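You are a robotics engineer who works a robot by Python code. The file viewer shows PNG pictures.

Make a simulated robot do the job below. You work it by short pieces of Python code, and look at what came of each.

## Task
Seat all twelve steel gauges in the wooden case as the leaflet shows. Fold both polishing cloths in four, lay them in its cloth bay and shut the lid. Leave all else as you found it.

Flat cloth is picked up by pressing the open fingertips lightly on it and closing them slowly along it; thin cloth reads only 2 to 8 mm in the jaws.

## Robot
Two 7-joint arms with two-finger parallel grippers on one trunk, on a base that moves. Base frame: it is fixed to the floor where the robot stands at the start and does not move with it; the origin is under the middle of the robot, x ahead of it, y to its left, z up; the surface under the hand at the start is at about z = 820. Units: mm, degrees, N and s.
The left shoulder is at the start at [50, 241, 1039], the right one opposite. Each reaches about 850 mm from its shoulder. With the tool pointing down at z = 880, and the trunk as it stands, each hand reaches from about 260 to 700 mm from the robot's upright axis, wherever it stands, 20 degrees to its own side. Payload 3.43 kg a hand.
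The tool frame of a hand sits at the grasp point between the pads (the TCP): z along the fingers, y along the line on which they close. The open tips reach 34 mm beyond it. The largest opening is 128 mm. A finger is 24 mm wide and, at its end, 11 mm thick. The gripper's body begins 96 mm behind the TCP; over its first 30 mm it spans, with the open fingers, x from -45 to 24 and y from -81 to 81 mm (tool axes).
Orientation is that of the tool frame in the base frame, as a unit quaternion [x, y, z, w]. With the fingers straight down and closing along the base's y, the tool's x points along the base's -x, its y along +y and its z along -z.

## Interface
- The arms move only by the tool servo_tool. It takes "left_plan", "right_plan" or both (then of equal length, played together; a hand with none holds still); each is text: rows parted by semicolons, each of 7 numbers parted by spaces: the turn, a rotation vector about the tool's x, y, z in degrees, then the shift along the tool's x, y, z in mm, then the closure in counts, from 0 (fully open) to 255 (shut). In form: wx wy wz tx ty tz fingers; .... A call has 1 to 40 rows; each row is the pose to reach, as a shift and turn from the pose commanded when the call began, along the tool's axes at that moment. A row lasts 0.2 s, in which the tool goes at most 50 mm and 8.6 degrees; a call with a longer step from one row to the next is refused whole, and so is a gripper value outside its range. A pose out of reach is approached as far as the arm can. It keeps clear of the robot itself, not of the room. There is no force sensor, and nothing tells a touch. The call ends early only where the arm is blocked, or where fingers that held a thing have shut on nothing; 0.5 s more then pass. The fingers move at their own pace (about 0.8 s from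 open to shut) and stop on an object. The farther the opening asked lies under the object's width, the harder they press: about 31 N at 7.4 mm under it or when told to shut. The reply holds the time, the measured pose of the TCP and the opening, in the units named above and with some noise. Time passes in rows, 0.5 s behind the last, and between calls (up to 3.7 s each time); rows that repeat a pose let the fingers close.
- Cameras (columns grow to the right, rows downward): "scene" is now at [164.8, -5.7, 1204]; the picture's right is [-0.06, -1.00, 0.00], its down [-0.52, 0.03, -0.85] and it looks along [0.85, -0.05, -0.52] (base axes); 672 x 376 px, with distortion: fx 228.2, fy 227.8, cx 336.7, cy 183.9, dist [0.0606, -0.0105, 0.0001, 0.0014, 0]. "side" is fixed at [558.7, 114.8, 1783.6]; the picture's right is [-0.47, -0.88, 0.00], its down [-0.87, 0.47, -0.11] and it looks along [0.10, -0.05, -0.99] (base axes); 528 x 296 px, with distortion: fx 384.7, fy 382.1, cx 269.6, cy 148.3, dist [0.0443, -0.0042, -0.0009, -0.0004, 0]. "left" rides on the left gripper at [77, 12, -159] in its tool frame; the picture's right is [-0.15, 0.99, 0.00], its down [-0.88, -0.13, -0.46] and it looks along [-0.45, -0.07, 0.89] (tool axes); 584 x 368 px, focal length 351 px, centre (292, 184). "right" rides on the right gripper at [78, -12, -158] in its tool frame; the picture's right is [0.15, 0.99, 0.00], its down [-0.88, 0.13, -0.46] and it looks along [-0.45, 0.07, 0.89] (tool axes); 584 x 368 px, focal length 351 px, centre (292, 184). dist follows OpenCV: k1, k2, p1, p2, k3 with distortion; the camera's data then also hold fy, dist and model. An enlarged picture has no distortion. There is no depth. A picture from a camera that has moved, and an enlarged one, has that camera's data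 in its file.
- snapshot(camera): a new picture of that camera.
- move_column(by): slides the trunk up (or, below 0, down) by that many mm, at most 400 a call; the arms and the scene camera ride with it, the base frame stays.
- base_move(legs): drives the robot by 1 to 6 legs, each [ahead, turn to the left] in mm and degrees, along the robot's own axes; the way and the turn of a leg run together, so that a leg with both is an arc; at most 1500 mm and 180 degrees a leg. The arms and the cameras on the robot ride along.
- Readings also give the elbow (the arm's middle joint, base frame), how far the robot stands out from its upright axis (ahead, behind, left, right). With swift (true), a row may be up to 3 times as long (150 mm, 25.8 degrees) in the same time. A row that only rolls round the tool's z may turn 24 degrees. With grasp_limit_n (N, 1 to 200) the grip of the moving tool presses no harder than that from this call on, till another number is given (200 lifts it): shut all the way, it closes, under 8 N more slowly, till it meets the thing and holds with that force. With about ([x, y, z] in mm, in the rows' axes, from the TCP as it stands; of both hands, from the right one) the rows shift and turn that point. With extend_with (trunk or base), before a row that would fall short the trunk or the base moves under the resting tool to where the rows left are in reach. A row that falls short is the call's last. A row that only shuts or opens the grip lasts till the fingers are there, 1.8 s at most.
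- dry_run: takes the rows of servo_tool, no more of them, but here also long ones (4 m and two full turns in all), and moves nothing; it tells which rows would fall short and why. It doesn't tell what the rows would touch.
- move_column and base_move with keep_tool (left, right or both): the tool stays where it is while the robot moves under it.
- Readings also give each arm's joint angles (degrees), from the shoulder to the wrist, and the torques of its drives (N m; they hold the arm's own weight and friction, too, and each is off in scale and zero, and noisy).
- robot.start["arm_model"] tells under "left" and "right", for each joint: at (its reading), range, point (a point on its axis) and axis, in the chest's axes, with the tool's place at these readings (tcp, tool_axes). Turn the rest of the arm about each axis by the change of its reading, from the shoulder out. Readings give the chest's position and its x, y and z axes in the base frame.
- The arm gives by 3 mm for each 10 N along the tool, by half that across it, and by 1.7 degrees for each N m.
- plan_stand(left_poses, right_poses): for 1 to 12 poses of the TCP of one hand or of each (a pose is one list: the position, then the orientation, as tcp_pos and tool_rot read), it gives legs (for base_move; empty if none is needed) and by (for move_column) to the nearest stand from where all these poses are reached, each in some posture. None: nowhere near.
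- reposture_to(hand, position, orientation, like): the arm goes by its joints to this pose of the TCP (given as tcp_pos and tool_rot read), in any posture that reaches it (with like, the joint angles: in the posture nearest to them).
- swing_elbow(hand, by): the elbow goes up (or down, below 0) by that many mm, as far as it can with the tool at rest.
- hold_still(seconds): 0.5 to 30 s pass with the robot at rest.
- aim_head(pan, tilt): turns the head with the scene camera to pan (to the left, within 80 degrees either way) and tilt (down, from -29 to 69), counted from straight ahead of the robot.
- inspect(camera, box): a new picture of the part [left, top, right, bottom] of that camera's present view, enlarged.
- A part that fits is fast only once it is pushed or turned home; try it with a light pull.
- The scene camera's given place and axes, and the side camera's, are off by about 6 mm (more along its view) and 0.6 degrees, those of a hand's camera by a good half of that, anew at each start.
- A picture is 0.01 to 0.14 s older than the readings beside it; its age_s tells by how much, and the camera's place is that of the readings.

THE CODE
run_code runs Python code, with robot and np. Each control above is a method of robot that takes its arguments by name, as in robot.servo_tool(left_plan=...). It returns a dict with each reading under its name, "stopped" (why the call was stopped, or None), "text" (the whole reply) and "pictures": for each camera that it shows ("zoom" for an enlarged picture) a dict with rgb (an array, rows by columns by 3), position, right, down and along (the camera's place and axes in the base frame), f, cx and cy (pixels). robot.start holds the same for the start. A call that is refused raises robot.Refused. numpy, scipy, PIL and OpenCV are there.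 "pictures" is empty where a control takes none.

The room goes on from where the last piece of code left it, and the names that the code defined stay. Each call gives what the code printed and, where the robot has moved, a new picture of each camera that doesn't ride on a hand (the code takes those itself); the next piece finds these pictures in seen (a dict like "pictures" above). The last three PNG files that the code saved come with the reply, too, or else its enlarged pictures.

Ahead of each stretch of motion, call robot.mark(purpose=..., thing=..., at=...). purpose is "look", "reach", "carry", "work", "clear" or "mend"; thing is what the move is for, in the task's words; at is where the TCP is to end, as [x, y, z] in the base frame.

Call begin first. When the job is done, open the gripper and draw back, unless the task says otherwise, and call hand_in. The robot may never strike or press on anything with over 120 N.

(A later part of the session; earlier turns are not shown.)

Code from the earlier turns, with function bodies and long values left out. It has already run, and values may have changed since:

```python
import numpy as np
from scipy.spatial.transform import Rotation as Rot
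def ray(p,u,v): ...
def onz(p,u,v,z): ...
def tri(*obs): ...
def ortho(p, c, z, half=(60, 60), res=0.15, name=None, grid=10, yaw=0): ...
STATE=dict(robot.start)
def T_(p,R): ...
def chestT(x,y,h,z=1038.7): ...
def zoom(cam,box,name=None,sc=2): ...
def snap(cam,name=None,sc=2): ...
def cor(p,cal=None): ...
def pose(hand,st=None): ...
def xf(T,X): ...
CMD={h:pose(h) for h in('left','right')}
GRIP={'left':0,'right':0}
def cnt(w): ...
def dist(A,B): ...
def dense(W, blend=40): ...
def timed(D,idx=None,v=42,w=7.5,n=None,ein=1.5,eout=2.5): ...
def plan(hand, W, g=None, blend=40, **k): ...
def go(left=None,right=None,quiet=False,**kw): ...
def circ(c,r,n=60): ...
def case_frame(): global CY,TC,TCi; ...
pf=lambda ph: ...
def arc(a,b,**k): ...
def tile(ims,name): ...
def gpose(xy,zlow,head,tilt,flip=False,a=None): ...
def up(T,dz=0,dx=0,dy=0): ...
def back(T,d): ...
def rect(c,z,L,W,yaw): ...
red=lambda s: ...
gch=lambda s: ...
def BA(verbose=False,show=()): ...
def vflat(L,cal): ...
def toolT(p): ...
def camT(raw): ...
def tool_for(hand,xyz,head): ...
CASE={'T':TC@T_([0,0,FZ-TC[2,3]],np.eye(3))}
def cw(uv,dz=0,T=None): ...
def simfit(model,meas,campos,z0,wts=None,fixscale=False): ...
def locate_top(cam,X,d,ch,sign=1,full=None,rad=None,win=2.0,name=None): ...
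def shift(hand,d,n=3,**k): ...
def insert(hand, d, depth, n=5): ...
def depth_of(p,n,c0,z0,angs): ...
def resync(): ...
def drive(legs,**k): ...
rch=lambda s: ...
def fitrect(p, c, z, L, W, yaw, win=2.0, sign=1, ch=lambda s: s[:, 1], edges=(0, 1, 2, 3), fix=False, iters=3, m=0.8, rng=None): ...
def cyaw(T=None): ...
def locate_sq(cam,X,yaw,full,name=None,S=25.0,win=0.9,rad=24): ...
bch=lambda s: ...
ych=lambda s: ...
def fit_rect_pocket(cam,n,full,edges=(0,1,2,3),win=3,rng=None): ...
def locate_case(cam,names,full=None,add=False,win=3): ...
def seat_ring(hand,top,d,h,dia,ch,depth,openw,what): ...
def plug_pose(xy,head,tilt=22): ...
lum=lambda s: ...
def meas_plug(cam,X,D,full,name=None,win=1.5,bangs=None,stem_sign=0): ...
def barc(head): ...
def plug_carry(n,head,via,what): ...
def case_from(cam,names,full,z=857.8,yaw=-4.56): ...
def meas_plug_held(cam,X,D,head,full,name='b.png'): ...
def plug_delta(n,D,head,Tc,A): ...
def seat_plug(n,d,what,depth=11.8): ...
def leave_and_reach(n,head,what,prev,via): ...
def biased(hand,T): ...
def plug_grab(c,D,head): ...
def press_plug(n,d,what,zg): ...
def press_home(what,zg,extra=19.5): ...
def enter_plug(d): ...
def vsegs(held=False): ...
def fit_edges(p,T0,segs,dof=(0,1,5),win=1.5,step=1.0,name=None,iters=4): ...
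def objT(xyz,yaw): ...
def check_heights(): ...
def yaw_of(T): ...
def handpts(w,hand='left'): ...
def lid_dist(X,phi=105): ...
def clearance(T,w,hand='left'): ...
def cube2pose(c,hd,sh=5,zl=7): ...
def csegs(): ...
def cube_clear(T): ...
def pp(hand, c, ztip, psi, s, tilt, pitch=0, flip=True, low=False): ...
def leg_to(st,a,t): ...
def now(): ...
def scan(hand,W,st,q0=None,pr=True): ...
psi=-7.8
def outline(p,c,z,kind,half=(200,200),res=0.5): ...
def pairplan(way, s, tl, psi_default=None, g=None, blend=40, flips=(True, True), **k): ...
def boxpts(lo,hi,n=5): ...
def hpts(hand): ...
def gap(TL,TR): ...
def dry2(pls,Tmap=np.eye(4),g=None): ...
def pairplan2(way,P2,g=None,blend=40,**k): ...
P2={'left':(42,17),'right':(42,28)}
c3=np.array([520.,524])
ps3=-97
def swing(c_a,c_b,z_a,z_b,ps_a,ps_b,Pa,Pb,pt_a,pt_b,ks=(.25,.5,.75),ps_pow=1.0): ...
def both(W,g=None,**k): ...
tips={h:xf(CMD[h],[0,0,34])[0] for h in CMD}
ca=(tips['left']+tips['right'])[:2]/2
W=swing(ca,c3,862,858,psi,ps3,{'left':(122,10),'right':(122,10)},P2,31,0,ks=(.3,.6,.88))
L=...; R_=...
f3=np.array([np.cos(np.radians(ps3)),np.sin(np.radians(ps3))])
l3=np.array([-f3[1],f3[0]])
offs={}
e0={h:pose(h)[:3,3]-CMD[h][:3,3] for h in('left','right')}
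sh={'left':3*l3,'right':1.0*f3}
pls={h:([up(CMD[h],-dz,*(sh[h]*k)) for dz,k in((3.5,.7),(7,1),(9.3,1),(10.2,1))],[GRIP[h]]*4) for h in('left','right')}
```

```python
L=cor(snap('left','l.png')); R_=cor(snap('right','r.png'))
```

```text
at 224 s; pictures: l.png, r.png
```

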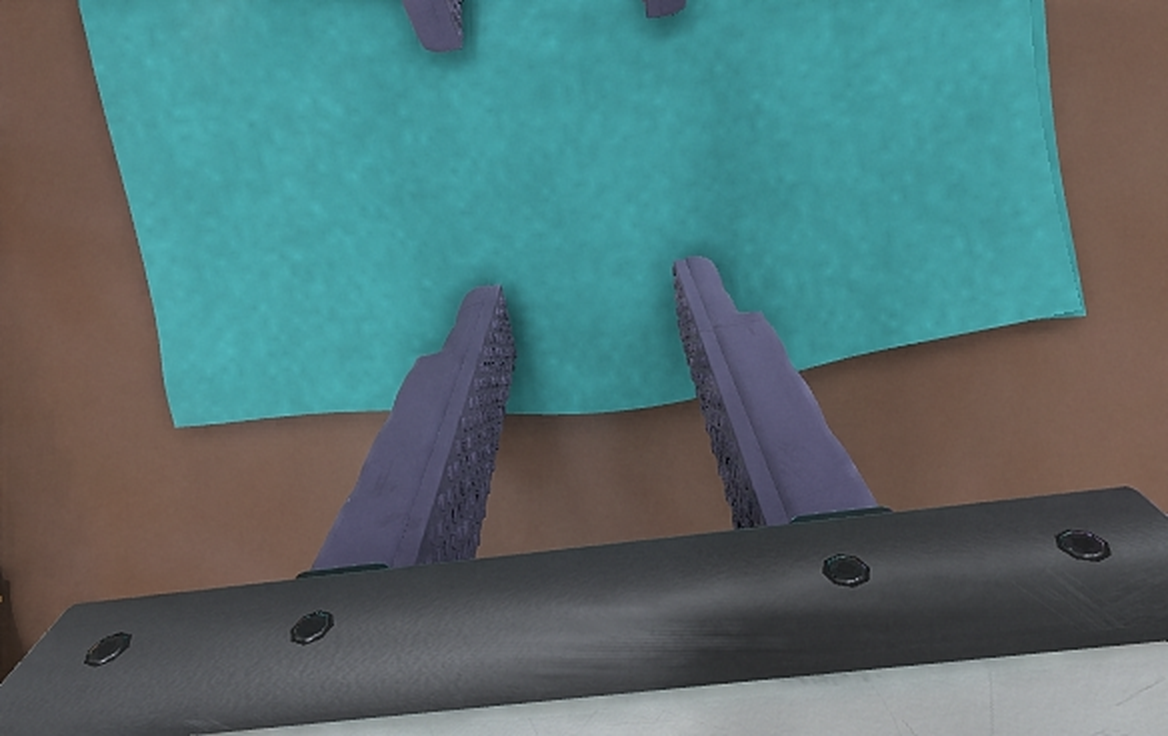

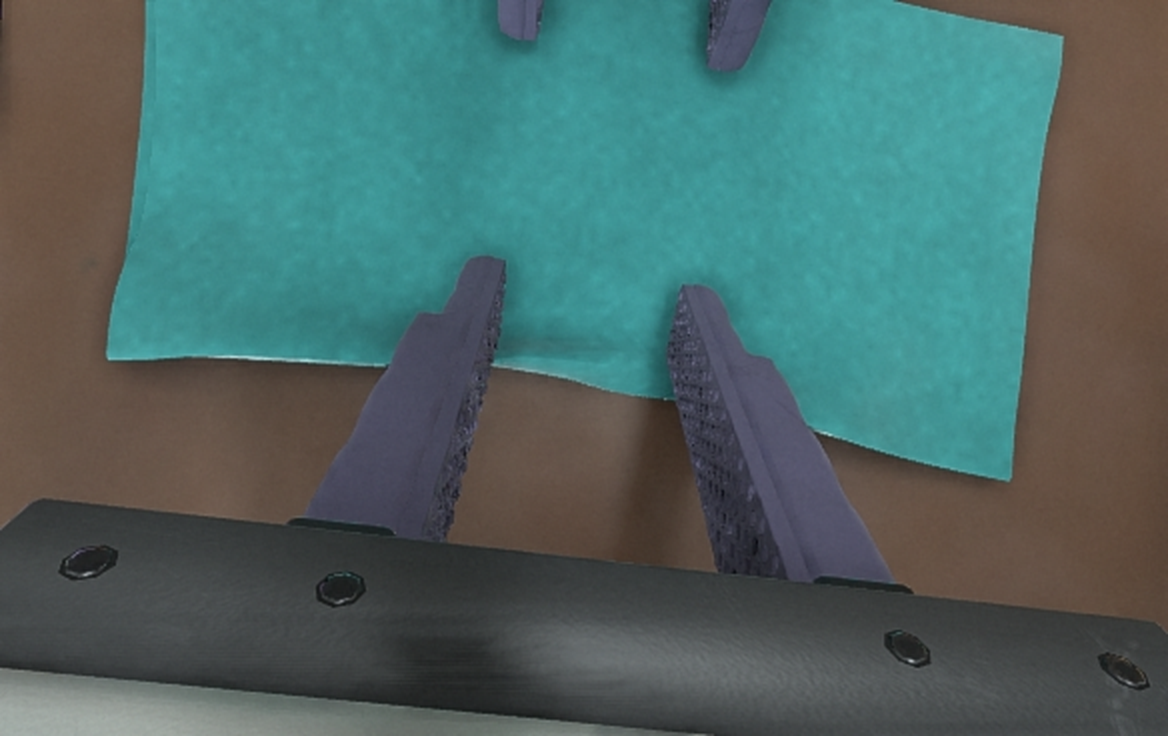

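```python
robot.mark(purpose='work',thing='teal polishing cloth: second fold',at=[float(a) for a in up(CMD['right'],200)[:3,3]])
gs=[cnt(w) for w in(43,36,29,22,15)]+[255]
go(**{h:([CMD[h]]*len(gs),gs) for h in('left','right')})
L=cor(snap('left','l.png')); R_=cor(snap('right','r.png')); z=zoom('scene',[290,160,490,290],'a.png')
```

```text
left t 231.5 pos [573.8 515.8 858.5] err [-0.5   0.38  3.12] 0.26 deg w 6.5 q [  99.   -3. -104.   36.  -66.  104. -155.] elbow [376.0, 648.0, 1082.0] chest z 1037.9
right t 231.5 pos [462.6 530.5 857.5] err [0.25 0.43 2.75] 0.33 deg w 6.8 q [ 110.   -7. -102.   95.  -97.   86.  115.] elbow [401.0, 257.0, 1139.0] chest z 1037.9
at 232 s; pictures: scene, side, l.png, r.png, a.png
```

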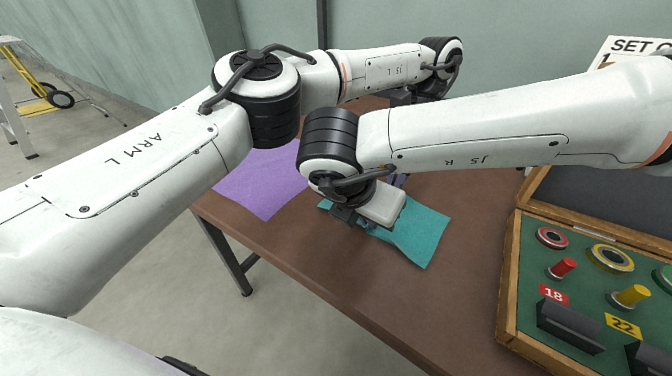

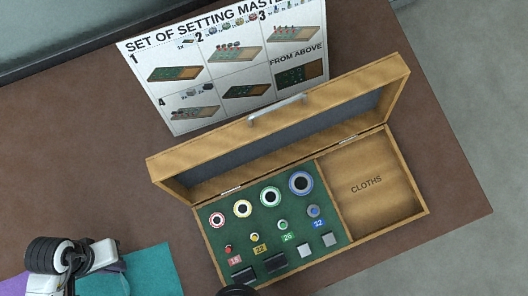

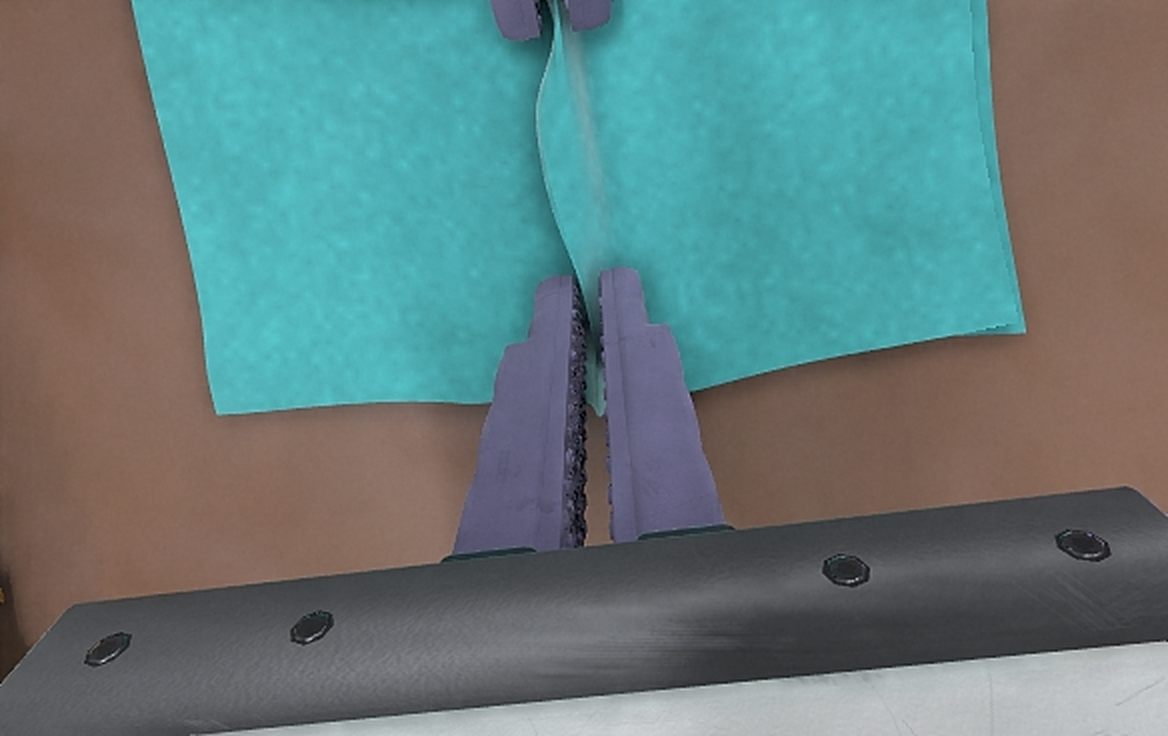

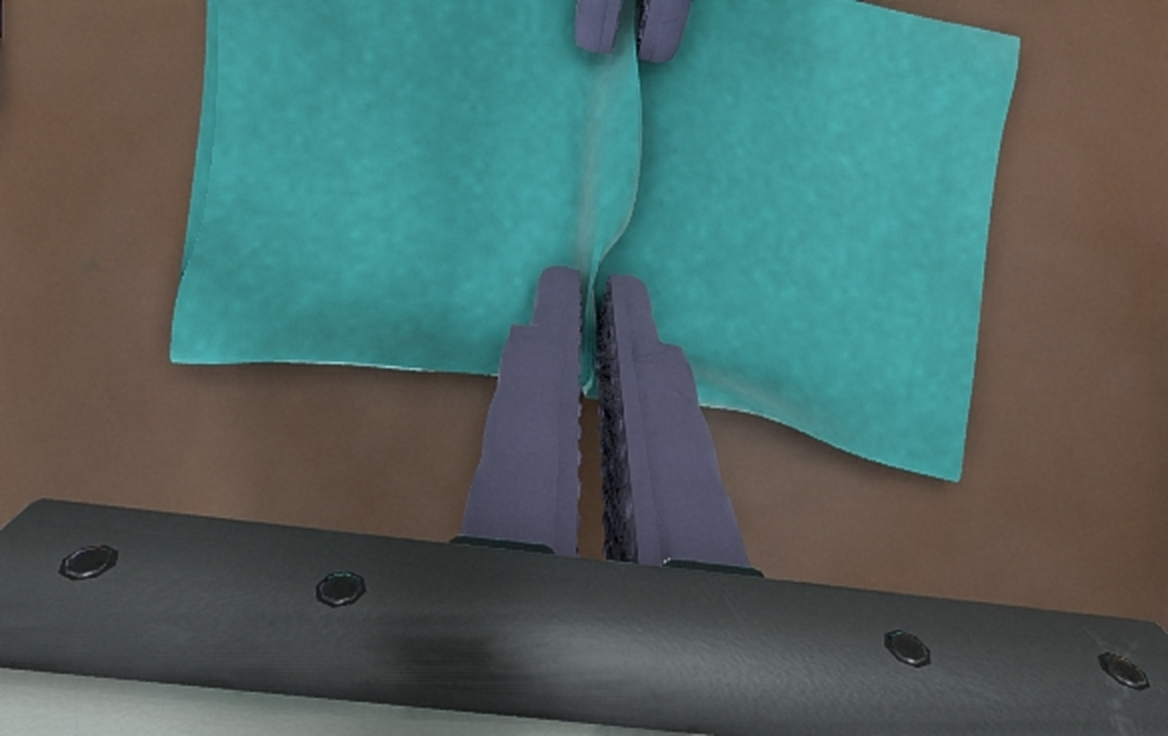

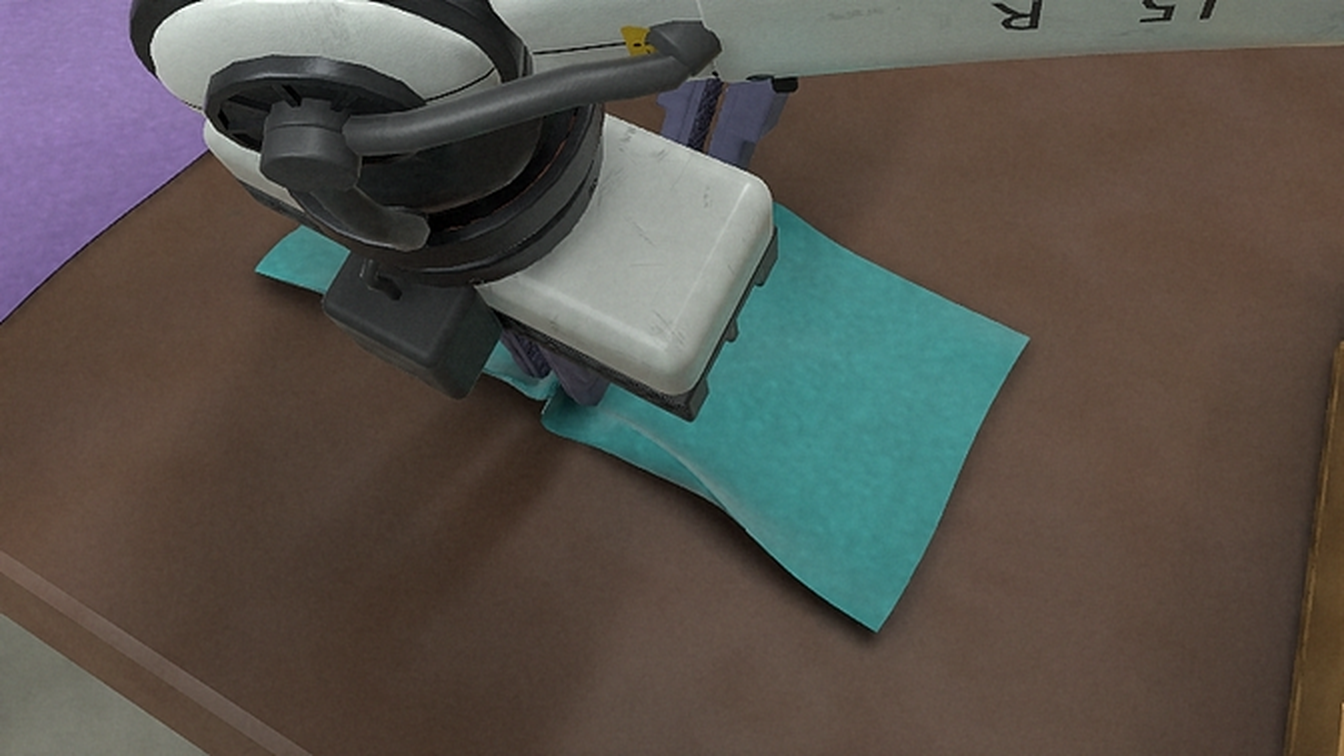

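```python
def relpt(x,y,st=None):
    return xf(chestT(*(st or now())),[x,y,0])[0][:2]
P2={'left':(43.5,17),'right':(43.5,28)}; c4=c3+1.5*l3+0.5*f3
hd0=now()[2]
way=[(c4+[-6,0],880,ps3+2,0),(c4+[-35,-15],965,ps3+15,0),(relpt(420,35),1010,hd0-50,3),(relpt(410,0),1030,hd0-4.6,8)]
W={h:[] for h in P2}
for (a,b) in zip([(c4,822,ps3,0)]+way[:-1],way):
    for k in((1,) if a[1]<900 else (.5,1)):
        c,z_,ps,pt=[np.array(x)+(np.array(y)-np.array(x))*k for x,y in zip(a,b)]
        for h in P2: W[h].append(pp(h,c,float(z_),float(ps),*P2[h],float(pt),True,True))
pls=both(W,blend=30,v=30)
print(dry2(pls)); print([gap(a,b) for a,b in zip(pls['left'][0],pls['right'][0])])
print([round(float(np.linalg.norm(xf(a,[0,1.9,34])-xf(b,[0,0,34]))),1) for a,b in zip([CMD['left']]+pls['left'][0],[CMD['right']]+pls['right'][0])])
for h in pls: scan(h,pls[h][0][2::4]+[pls[h][0][-1]],now())
```

```text
every row is in reach
[38, 38, 37, 37, 36, 36, 35, 35, 35, 36, 35, 35, 35, 35, 35, 35, 36, 37, 38]
[87.0, 87.0, 87.0, 86.8, 86.2, 85.9, 85.2, 84.9, 84.9, 85.0, 85.0, 84.9, 84.7, 84.6, 84.7, 84.7, 84.7, 85.4, 86.5, 87.0]
  left [ 104.   -3. -101.   36.  -64.  110. -151.] e 0.0 el [ 370.  650. 1112.] wr rel [598.  41. 105.]
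  left [ 116.    6. -102.   47.  -51.  111. -124.] e 0.0 el [ 346.  693. 1170.] wr rel [562.  72. 198.]
  left [ 122.   20. -100.   68.  -45.  100.  -90.] e 0.0 el [ 312.  763. 1194.] wr rel [511. 119. 229.]
  left [126.  29. -96.  86. -49.  89. -54.] e 0.0 el [ 280.  809. 1202.] wr rel [440. 135. 243.]
  left [128.  32. -92.  97. -55.  85. -27.] e 0.0 el [ 266.  820. 1207.] wr rel [386. 125. 250.]
  left [126.  32. -89.  97. -56.  86. -26.] e 0.0 el [ 271.  821. 1200.] wr rel [386. 125. 250.]
  right [ 120.   -4. -100.   97.  -88.   85.  110.] e 0.0 el [ 385.  242. 1188.] wr rel [310.  94.  88.]
  right [129.  10. -91. 108. -79.  84.  89.] e 0.0 el [ 364.  163. 1234.] wr rel [276.  24. 179.]
  right [126.  26. -84. 115. -75.  81.  55.] e 0.0 el [ 364.   81. 1211.] wr rel [281. -59. 210.]
  right [120.  37. -79. 113. -69.  80.  15.] e 0.0 el [ 363.   26. 1171.] wr rel [ 323. -130.  225.]
  right [116.  41. -77. 107. -62.  82. -14.] e 0.0 el [ 362.   10. 1153.] wr rel [ 363. -167.  232.]
  right [118.  41. -79. 107. -61.  81. -14.] e 0.0 el [ 359.    9. 1157.] wr rel [ 363. -167.  232.]
at 232 s; pictures: scene, side
```

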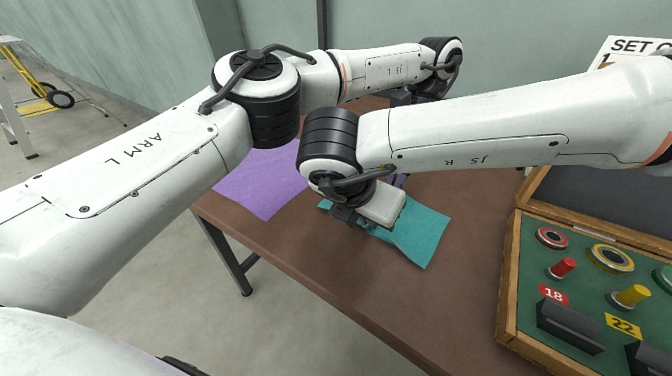

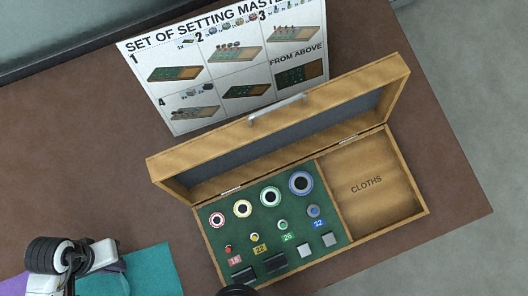

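```python
def PT(c,z,ps,pt=0): return T_([c[0],c[1],z],Rot.from_euler('ZY',[ps,-pt],degrees=True))
PAIR={}
def setpair(T):
    for h in('left','right'): PAIR[h]=np.linalg.inv(T)@CMD[h]
def pairnow(): return CMD['right']@np.linalg.inv(PAIR['right'])
def pairgo(W,blend=40,g=None,**k):
    D,idx=dense([pairnow()]+list(W),blend); Ts,_=timed(D,idx,**k)
    return {h:([T@PAIR[h] for T in Ts],[GRIP[h] if g is None else g]*len(Ts)) for h in('left','right')},Ts
setpair(PT(c4,819.8,ps3))
print(dist(pairnow()@PAIR['left'],CMD['left']), np.round(PT([0,0],0,0,30)[:3,:3]@[0,0,-1],2))
way=[PT(c4+[-5,0],885,ps3+2),PT(c4+[-24,-12],965,ps3+17),PT(relpt(425,30),1010,hd0-50,3),PT(relpt(410,0),1030,hd0-4.6,8)]
pls,Ts=pairgo(way,blend=35,v=26,w=6.5)
print(dry2(pls),len(Ts))
go(**pls)
L=cor(snap('left','l.png')); R_=cor(snap('right','r.png'))
```

```text
(np.float64(1.6077746776921858e-13), np.float64(5.580064994952996e-16)) [ 0.5   0.   -0.87]
every row is in reach 21
left t 236.2 pos [ 448.3  504.1 1065.6] err [0.7  0.3  0.17] 0.35 deg w 3.6 q [ 137.   31. -104.   97.  -47.   79.  -33.] elbow [242.0, 813.0, 1237.0] chest z 1038.2
right t 236.2 pos [ 450.6  391.5 1064.8] err [0.25 0.57 0.12] 0.15 deg w 2.9 q [106.  37. -64. 106. -68.  90. -10.] elbow [383.0, 24.0, 1119.0] chest z 1038.2
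at 237 s; pictures: scene, side, l.png, r.png
```

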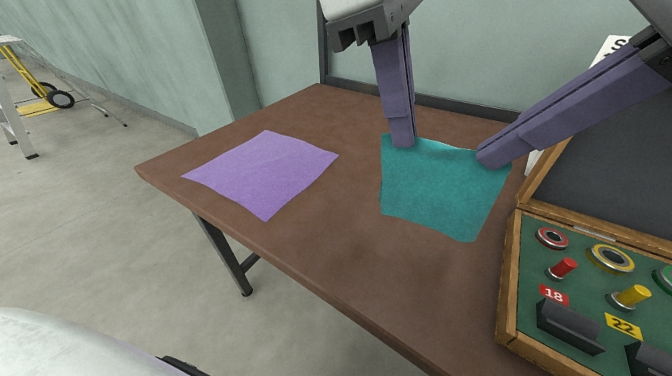

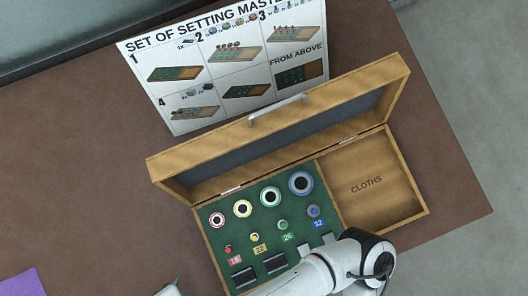

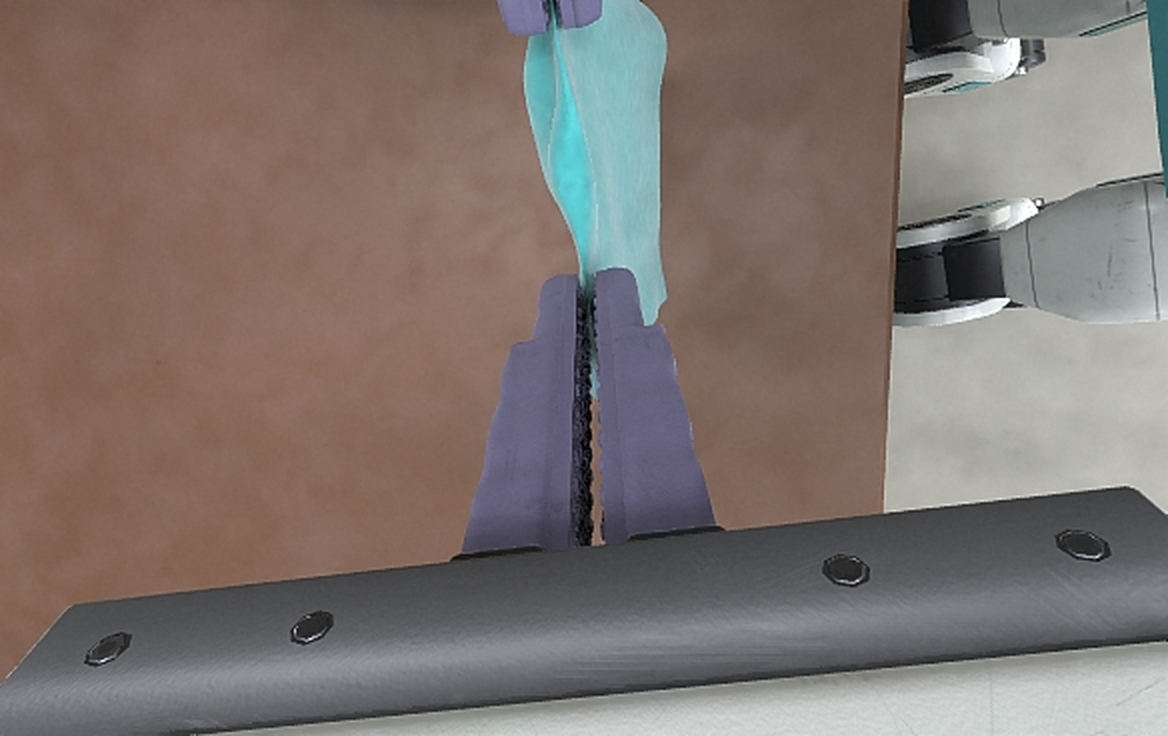

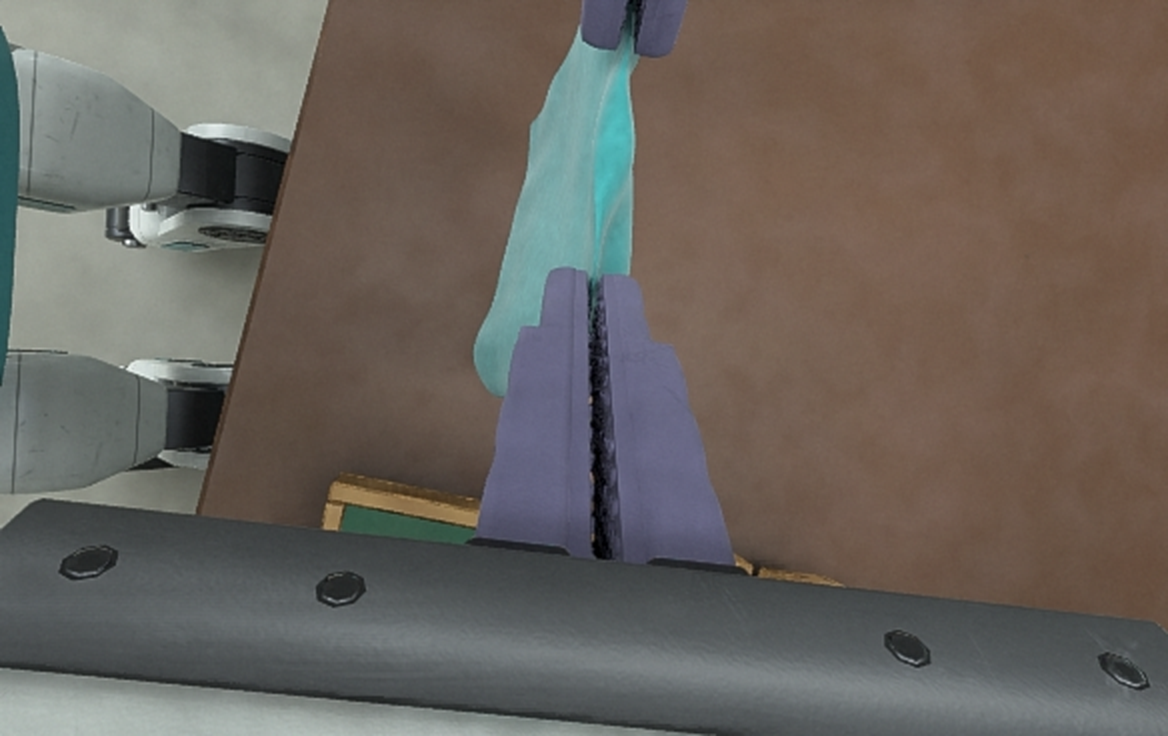

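```python
z1=cor(zoom('scene',[345,110,555,260],'a.png'))
z2=cor(zoom('left',[200,0,400,200],'b.png'))
z3=cor(zoom('right',[190,0,390,220],'c.png'))
```

```text
at 237 s; pictures: a.png, b.png, c.png
```

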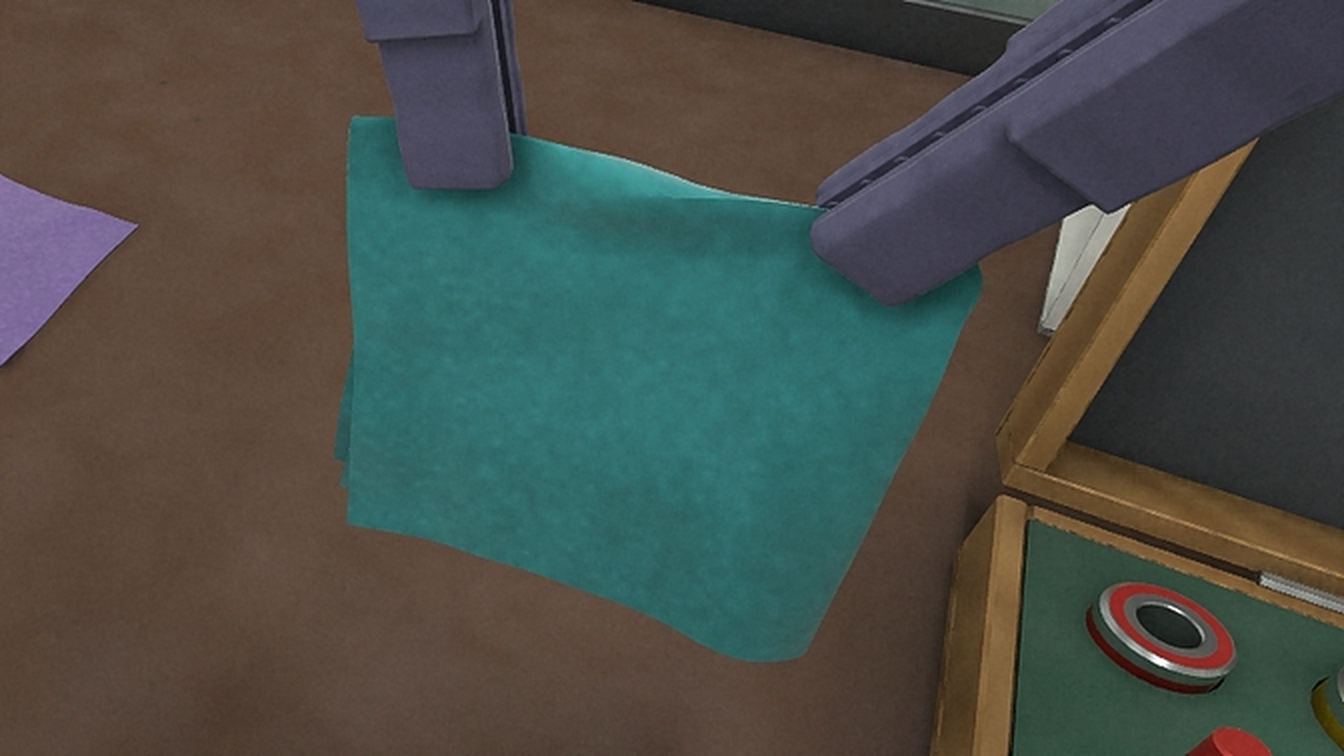

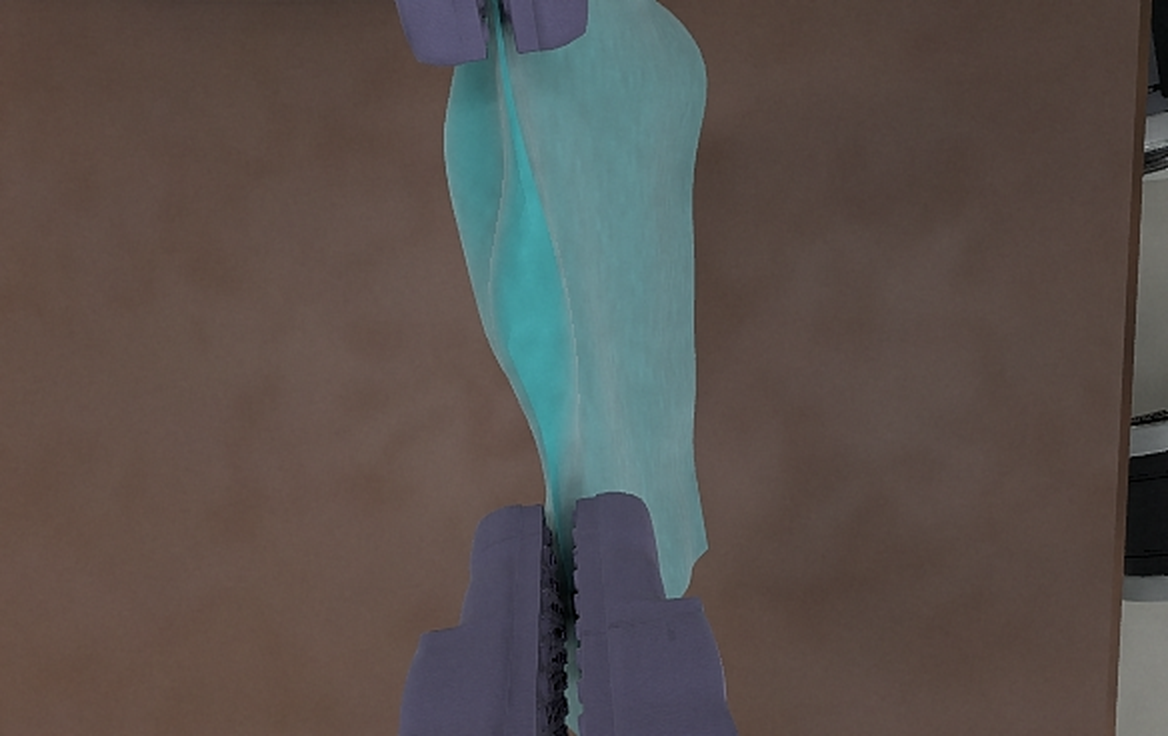

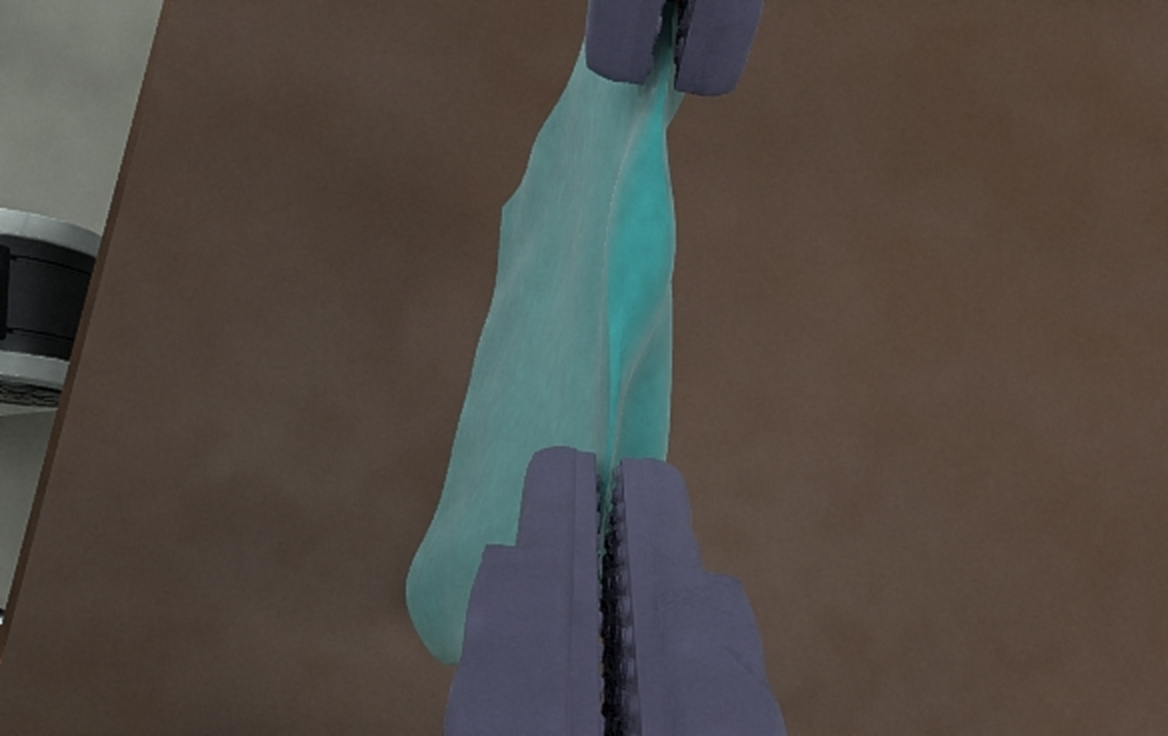

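```python
CASE['T']=T_([589.4,38.7,858.0],Rot.from_euler('z',-4.56,degrees=True))
def bay(u,z,pt,v=-160): return PT(cw((u,v))[:2],z,-4.56,pt)
wayb=[bay(-40,985,14),bay(-52,945,18),bay(-115,885,25),bay(-178,836,30)]
for st in[(50,140,-22),(35,120,-18),(0,0,0)]:
    Tm=chestT(*now())@np.linalg.inv(chestT(*st)); print(st)
    pls={h:([T@PAIR[h] for T in wayb],[255]*4) for h in PAIR}
    print(dry2(pls,Tm))
    for h in pls: scan(h,[pls[h][0][0],pls[h][0][-1]],st)
for T in wayb: print([clearance(T@PAIR[h],4,h) for h in PAIR])
S=cor(snap('side')); z=cor(zoom('side',[300,100,450,255]))
ortho(z,cw((-120,-160))[:2],858,half=(135,115),res=0.3,name='a.png',grid=20,yaw=-4.56)
```

```text
(50, 140, -22)
every row is in reach
  left [ 124.   15. -101.   81.  -69.   75.  -10.] e 0.0 el [ 446.  306. 1206.] wr rel [452.  42. 200.]
  left [ 119.    4. -106.  121. -106.   71.   45.] e 0.0 el [ 442.  247. 1187.] wr rel [256. -20.  24.]
  right [103.  33. -76.  69. -66.  90. -68.] e 0.0 el [ 195. -341. 1103.] wr rel [ 543. -236.  183.]
  right [ 80.  72. -77. 127. -83.  55. -62.] e 0.0 el [   3. -413. 1023.] wr rel [ 352. -297.    8.]
(35, 120, -18)
every row is in reach
  left [ 123.   13. -100.   77.  -68.   75.  -15.] e 0.0 el [ 419.  300. 1202.] wr rel [462.  34. 200.]
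  left [ 119.    6. -106.  122. -107.   69.   41.] e 0.0 el [ 423.  262. 1183.] wr rel [262. -14.  24.]
  right [103.  36. -76.  72. -67.  89. -65.] e 0.0 el [ 201. -360. 1101.] wr rel [ 533. -250.  183.]
  right [ 80.  74. -77. 130. -87.  54. -56.] e 0.0 el [  17. -435. 1025.] wr rel [ 338. -297.    8.]
(0, 0, 0)
right hand would fall short: row 4 (row 4: joint 4 at its end (1 is at the shoulder); short by 10.0 mm and 1.0 degrees; the last pose is in reach with the trunk moved by -100.0 mm; with extend_with the robot looks for a place from which the rows are in reach)
  left [119.   7. -97.  67. -63.  76. -36.] e 0.0 el [ 322.  257. 1188.] wr rel [485.   9. 200.]
  left [ 115.   16. -106.  125. -111.   61.   20.] e 0.0 el [ 328.  306. 1161.] wr rel [280.  26.  24.]
  right [103.  49. -74.  91. -72.  85. -42.] e 0.0 el [ 262. -462. 1091.] wr rel [ 465. -283.  183.]
  right [  82.   77.  -79.  142. -108.   58.  -19.] e 35.0 el [ 136. -539. 1030.] wr rel [ 284. -278.    9.]
[{'finger': 57.3, 'body': 72.5, 'cam': 156.0}, {'finger': 58.0, 'body': 71.6, 'cam': 155.6}]
[{'finger': 58.9, 'body': 83.0, 'cam': 163.0}, {'finger': 59.6, 'body': 81.4, 'cam': 162.9}]
[{'finger': 105.1, 'body': 144.9, 'cam': 228.1}, {'finger': 105.7, 'body': 140.3, 'cam': 227.9}]
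[{'finger': 165.4, 'body': 204.6, 'cam': 289.5}, {'finger': 166.2, 'body': 198.5, 'cam': 289.0}]
at 237 s; pictures: scene, side, a.png
```

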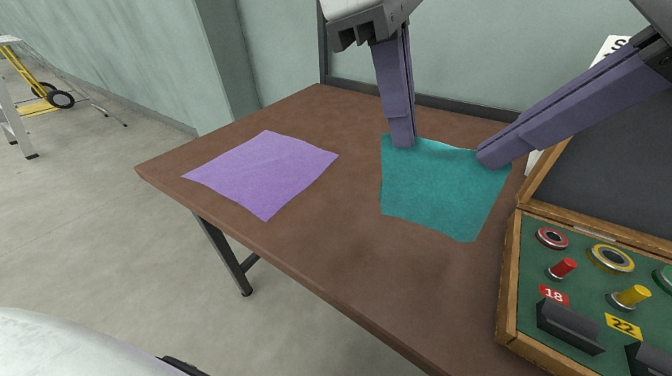

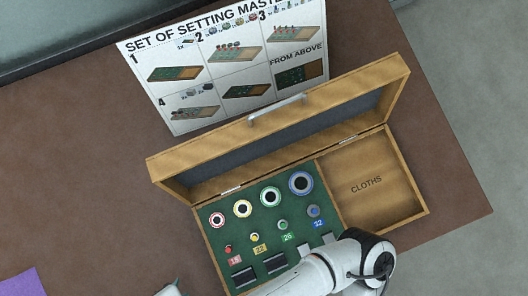

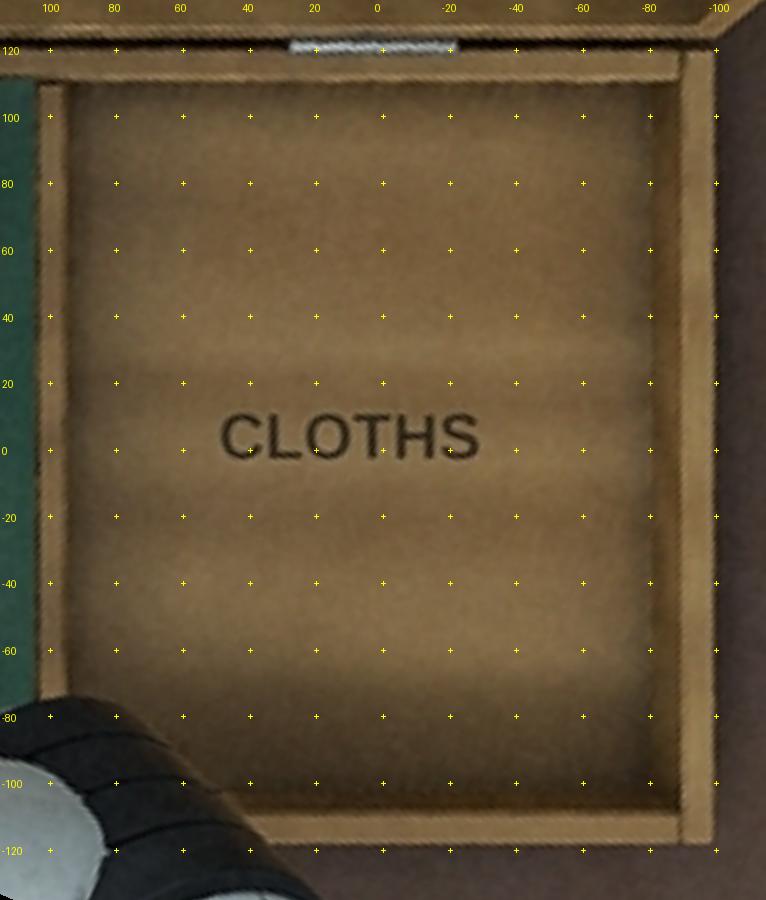

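```python
def legs3(goal,backward=False):
    x,y,h=now(); d=np.hypot(goal[0]-x,goal[1]-y); a=np.degrees(np.arctan2(goal[1]-y,goal[0]-x))
    if backward: a+=180; d=-d
    wrap=lambda t:(t+180)%360-180
    return [[0,round(float(wrap(a-h)),1)],[round(float(d),1),0],[0,round(float(wrap(goal[2]-a)),1)]]
lg=legs3((30,125,-18)); print(lg)
robot.mark(purpose='carry',thing='folded teal polishing cloth to the cloth bay',at=[float(a) for a in (bay(-178,836,30,-157)@PAIR['right'])[:3,3]])
drive(lg); setpair(pairnow())
print(STATE['left_grip_width'],STATE['right_grip_width'],pairnow())
L=cor(snap('left','l.png')); R_=cor(snap('right','r.png'))
```

```text
[[0, -99.5], [280.2, 0], [0, 75.2]]
stopped None t 246.1 base [10.3, 130.0, -21.6] chest [12.1, 128.1, 1038.2] L [415.0, 28.4, 1065.0] R [364.9, -71.9, 1064.8]
3.6 2.9 [[   0.89    0.44   -0.12  394.91]
 [  -0.43    0.9     0.07  -20.54]
 [   0.14   -0.      0.99 1029.89]
 [   0.      0.      0.      1.  ]]
at 247 s; pictures: scene, side, l.png, r.png
```

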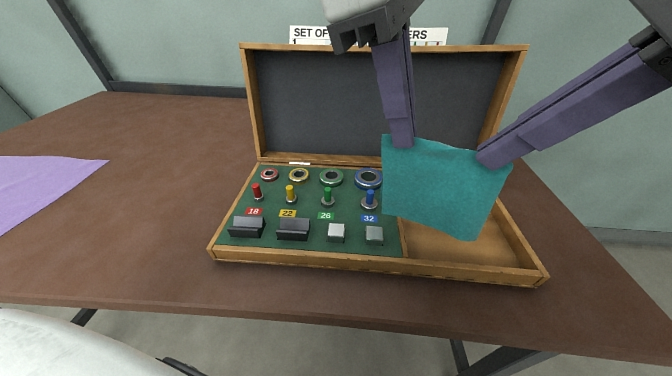

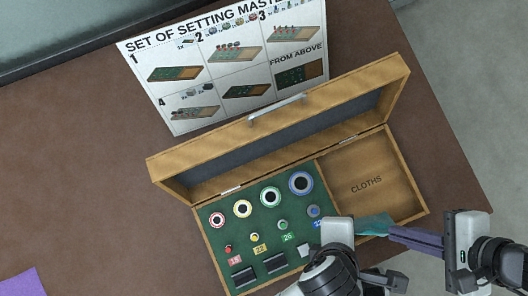

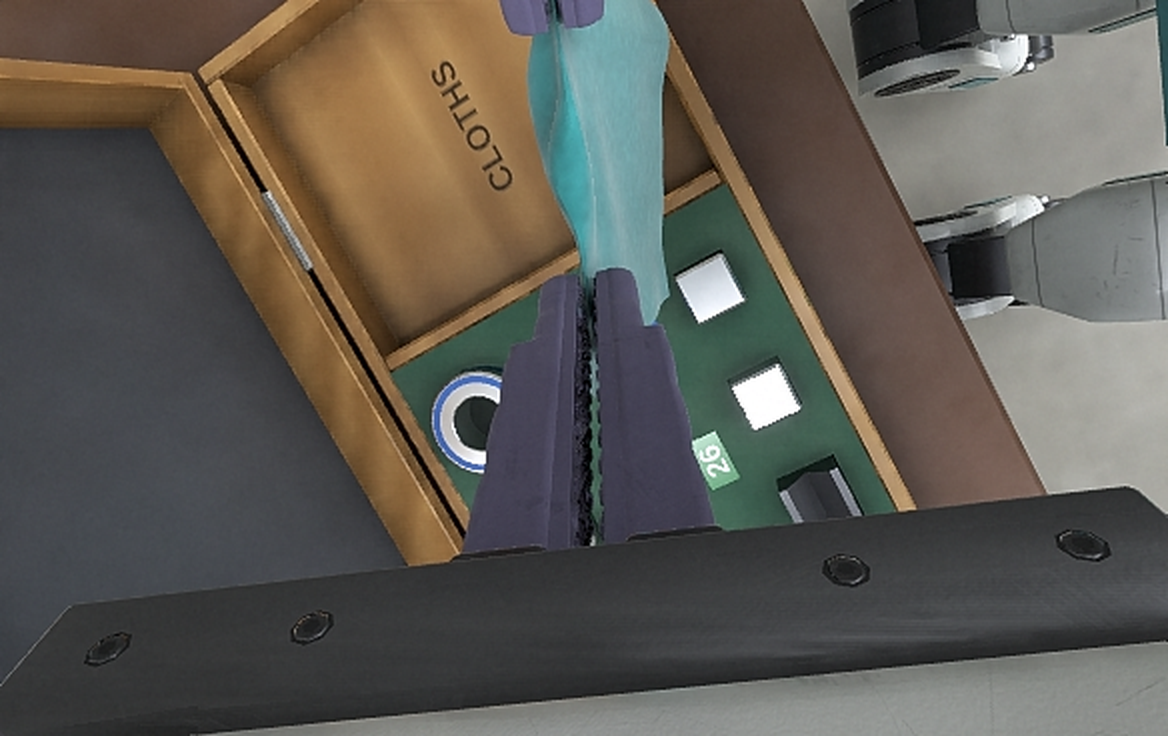

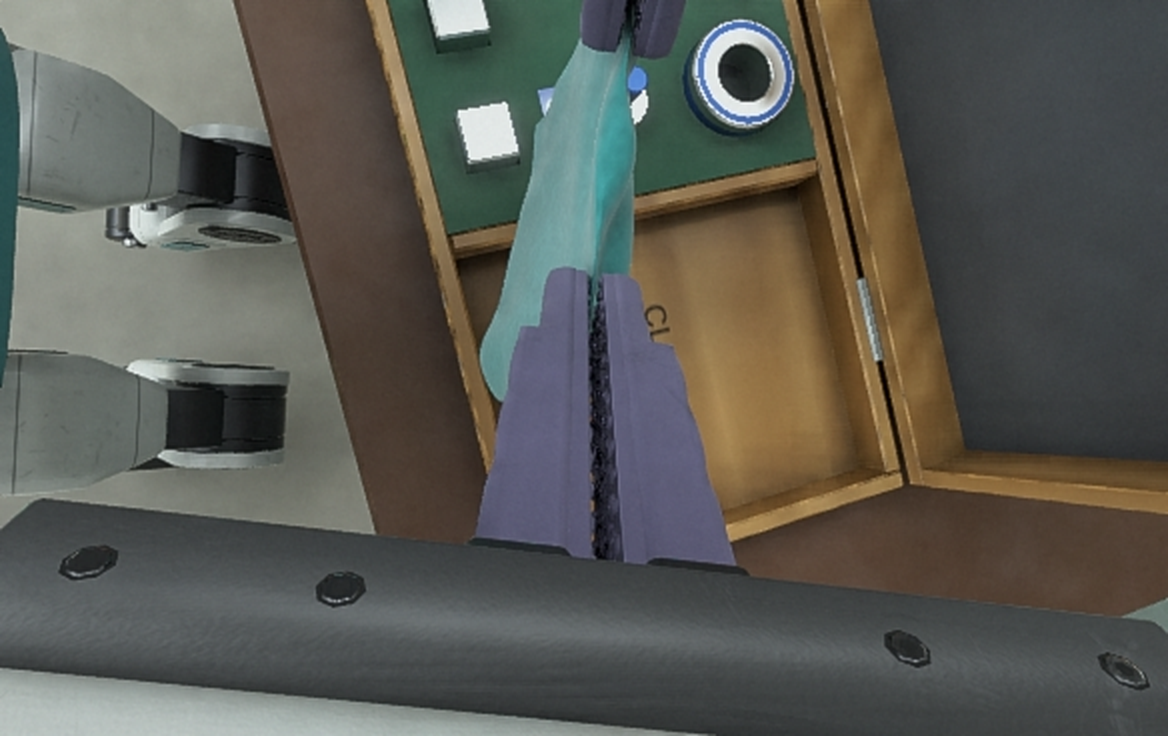

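```python
Ti=np.linalg.inv(CASE['T'])
X,e=tri((L,397/2,344/2),(R_,797/2,189/2)); print('floor far-left',X,xf(Ti,X),e)
X,e=tri((L,259/2,87/2),(R_,859/2,470/2)); print('floor far-right',X,xf(Ti,X),e)
for p,pts in((L,[(224,85),(713,170)]),(R_,[(886,471),(457,259)])):
    print([np.round(xf(Ti,onz(p,u/2,v/2,858.5))[0],1) for u,v in pts])
zc_=cor(zoom('scene',[345,110,555,260]))
Pf=pairnow()@T_([0,0,0],Rot.from_euler('y',8,degrees=True)); Pi=np.linalg.inv(Pf)
def onplane(p,u,v,Pf,x=0):
    o,d=ray(p,u,v); Pi=np.linalg.inv(Pf); o=xf(Pi,o)[0]; d=Pi[:3,:3]@d; return o+d*(x-o[0])/d[0]
for u,v in[(352,117),(349,524),(805,657),(980,275)]: print(np.round(onplane(zc_,u/2,v/2,Pf,0),1))
z=zoom('scene',[345,110,555,260],'a.png')
```

```text
floor far-left [564.28 -28.99 846.93] [[-19.65 -69.47 -11.07]] [0.8, 0.8]
floor far-right [ 558.84 -210.35  824.42] [[ -10.66 -250.69  -33.58]] [2.7, 2.7]
[array([ -11.9, -243.9,    0.5]), array([-227.3,  -64.9,    0.5])]
[array([ -10.7, -246.6,    0.5]), array([-228.2,  -68.3,    0.5])]
[ 0.  73.8  6.9]
[   0.    55.2 -141.9]
[   0.   -81.6 -131.4]
[  0. -69.   3.]
at 247 s; pictures: a.png
```

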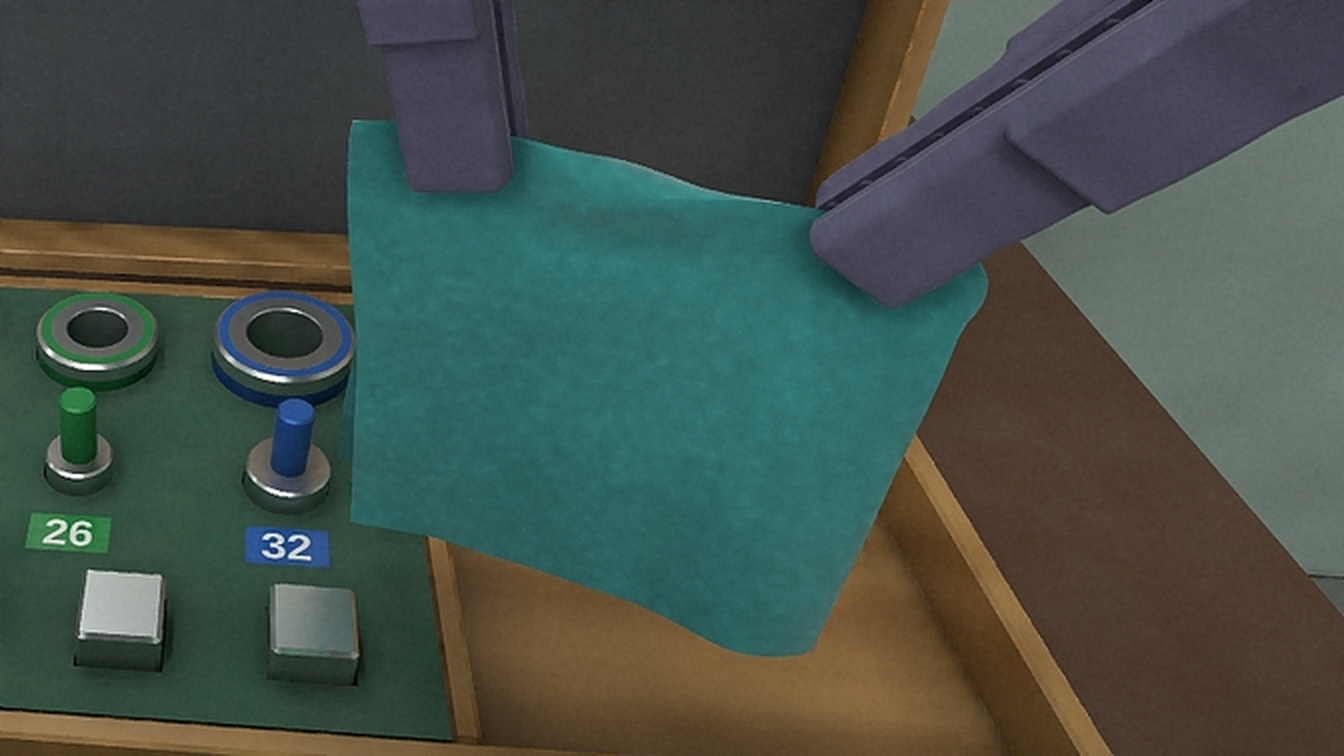

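```python
vb=-153.5
wayb=[bay(-48,1020,11,vb),bay(-36,975,13,vb)]
pls,Ts=pairgo(wayb,blend=45,v=26,w=6)
print(dry2(pls),len(Ts)); print([np.round(xf(Ti,T[:3,3])[0]) for T in Ts])
print(min(min(clearance(T,4,h).values()) for h in pls for T in pls[h][0]))
go(**pls)
L=cor(snap('left','l.png')); R_=cor(snap('right','r.png')); z=zoom('scene',[360,140,560,290],'a.png')
```

```text
every row is in reach 10
[array([-182.,  -79.,  171.]), array([-162.,  -90.,  170.]), array([-140., -102.,  168.]), array([-118., -114.,  167.]), array([ -96., -127.,  165.]), array([ -74., -139.,  163.]), array([ -53., -149.,  155.]), array([ -41., -153.,  136.]), array([ -37., -154.,  122.]), array([ -36., -153.,  117.])]
50.5
left t 249.3 pos [ 539.1  -58.5 1009.5] err [ 0.07 -0.05 -0.39] 0.17 deg w 3.6 q [ 128.   14. -114.   74.  -57.   69.  -21.] elbow [396.0, 297.0, 1221.0] chest z 1038.5
right t 249.3 pos [ 529.1 -169.7 1009.6] err [-0.13  0.44  0.43] 0.11 deg w 2.9 q [ 98.  22. -67.  56. -75.  94. -70.] elbow [203.0, -315.0, 1086.0] chest z 1038.5
at 250 s; pictures: scene, side, l.png, r.png, a.png
```

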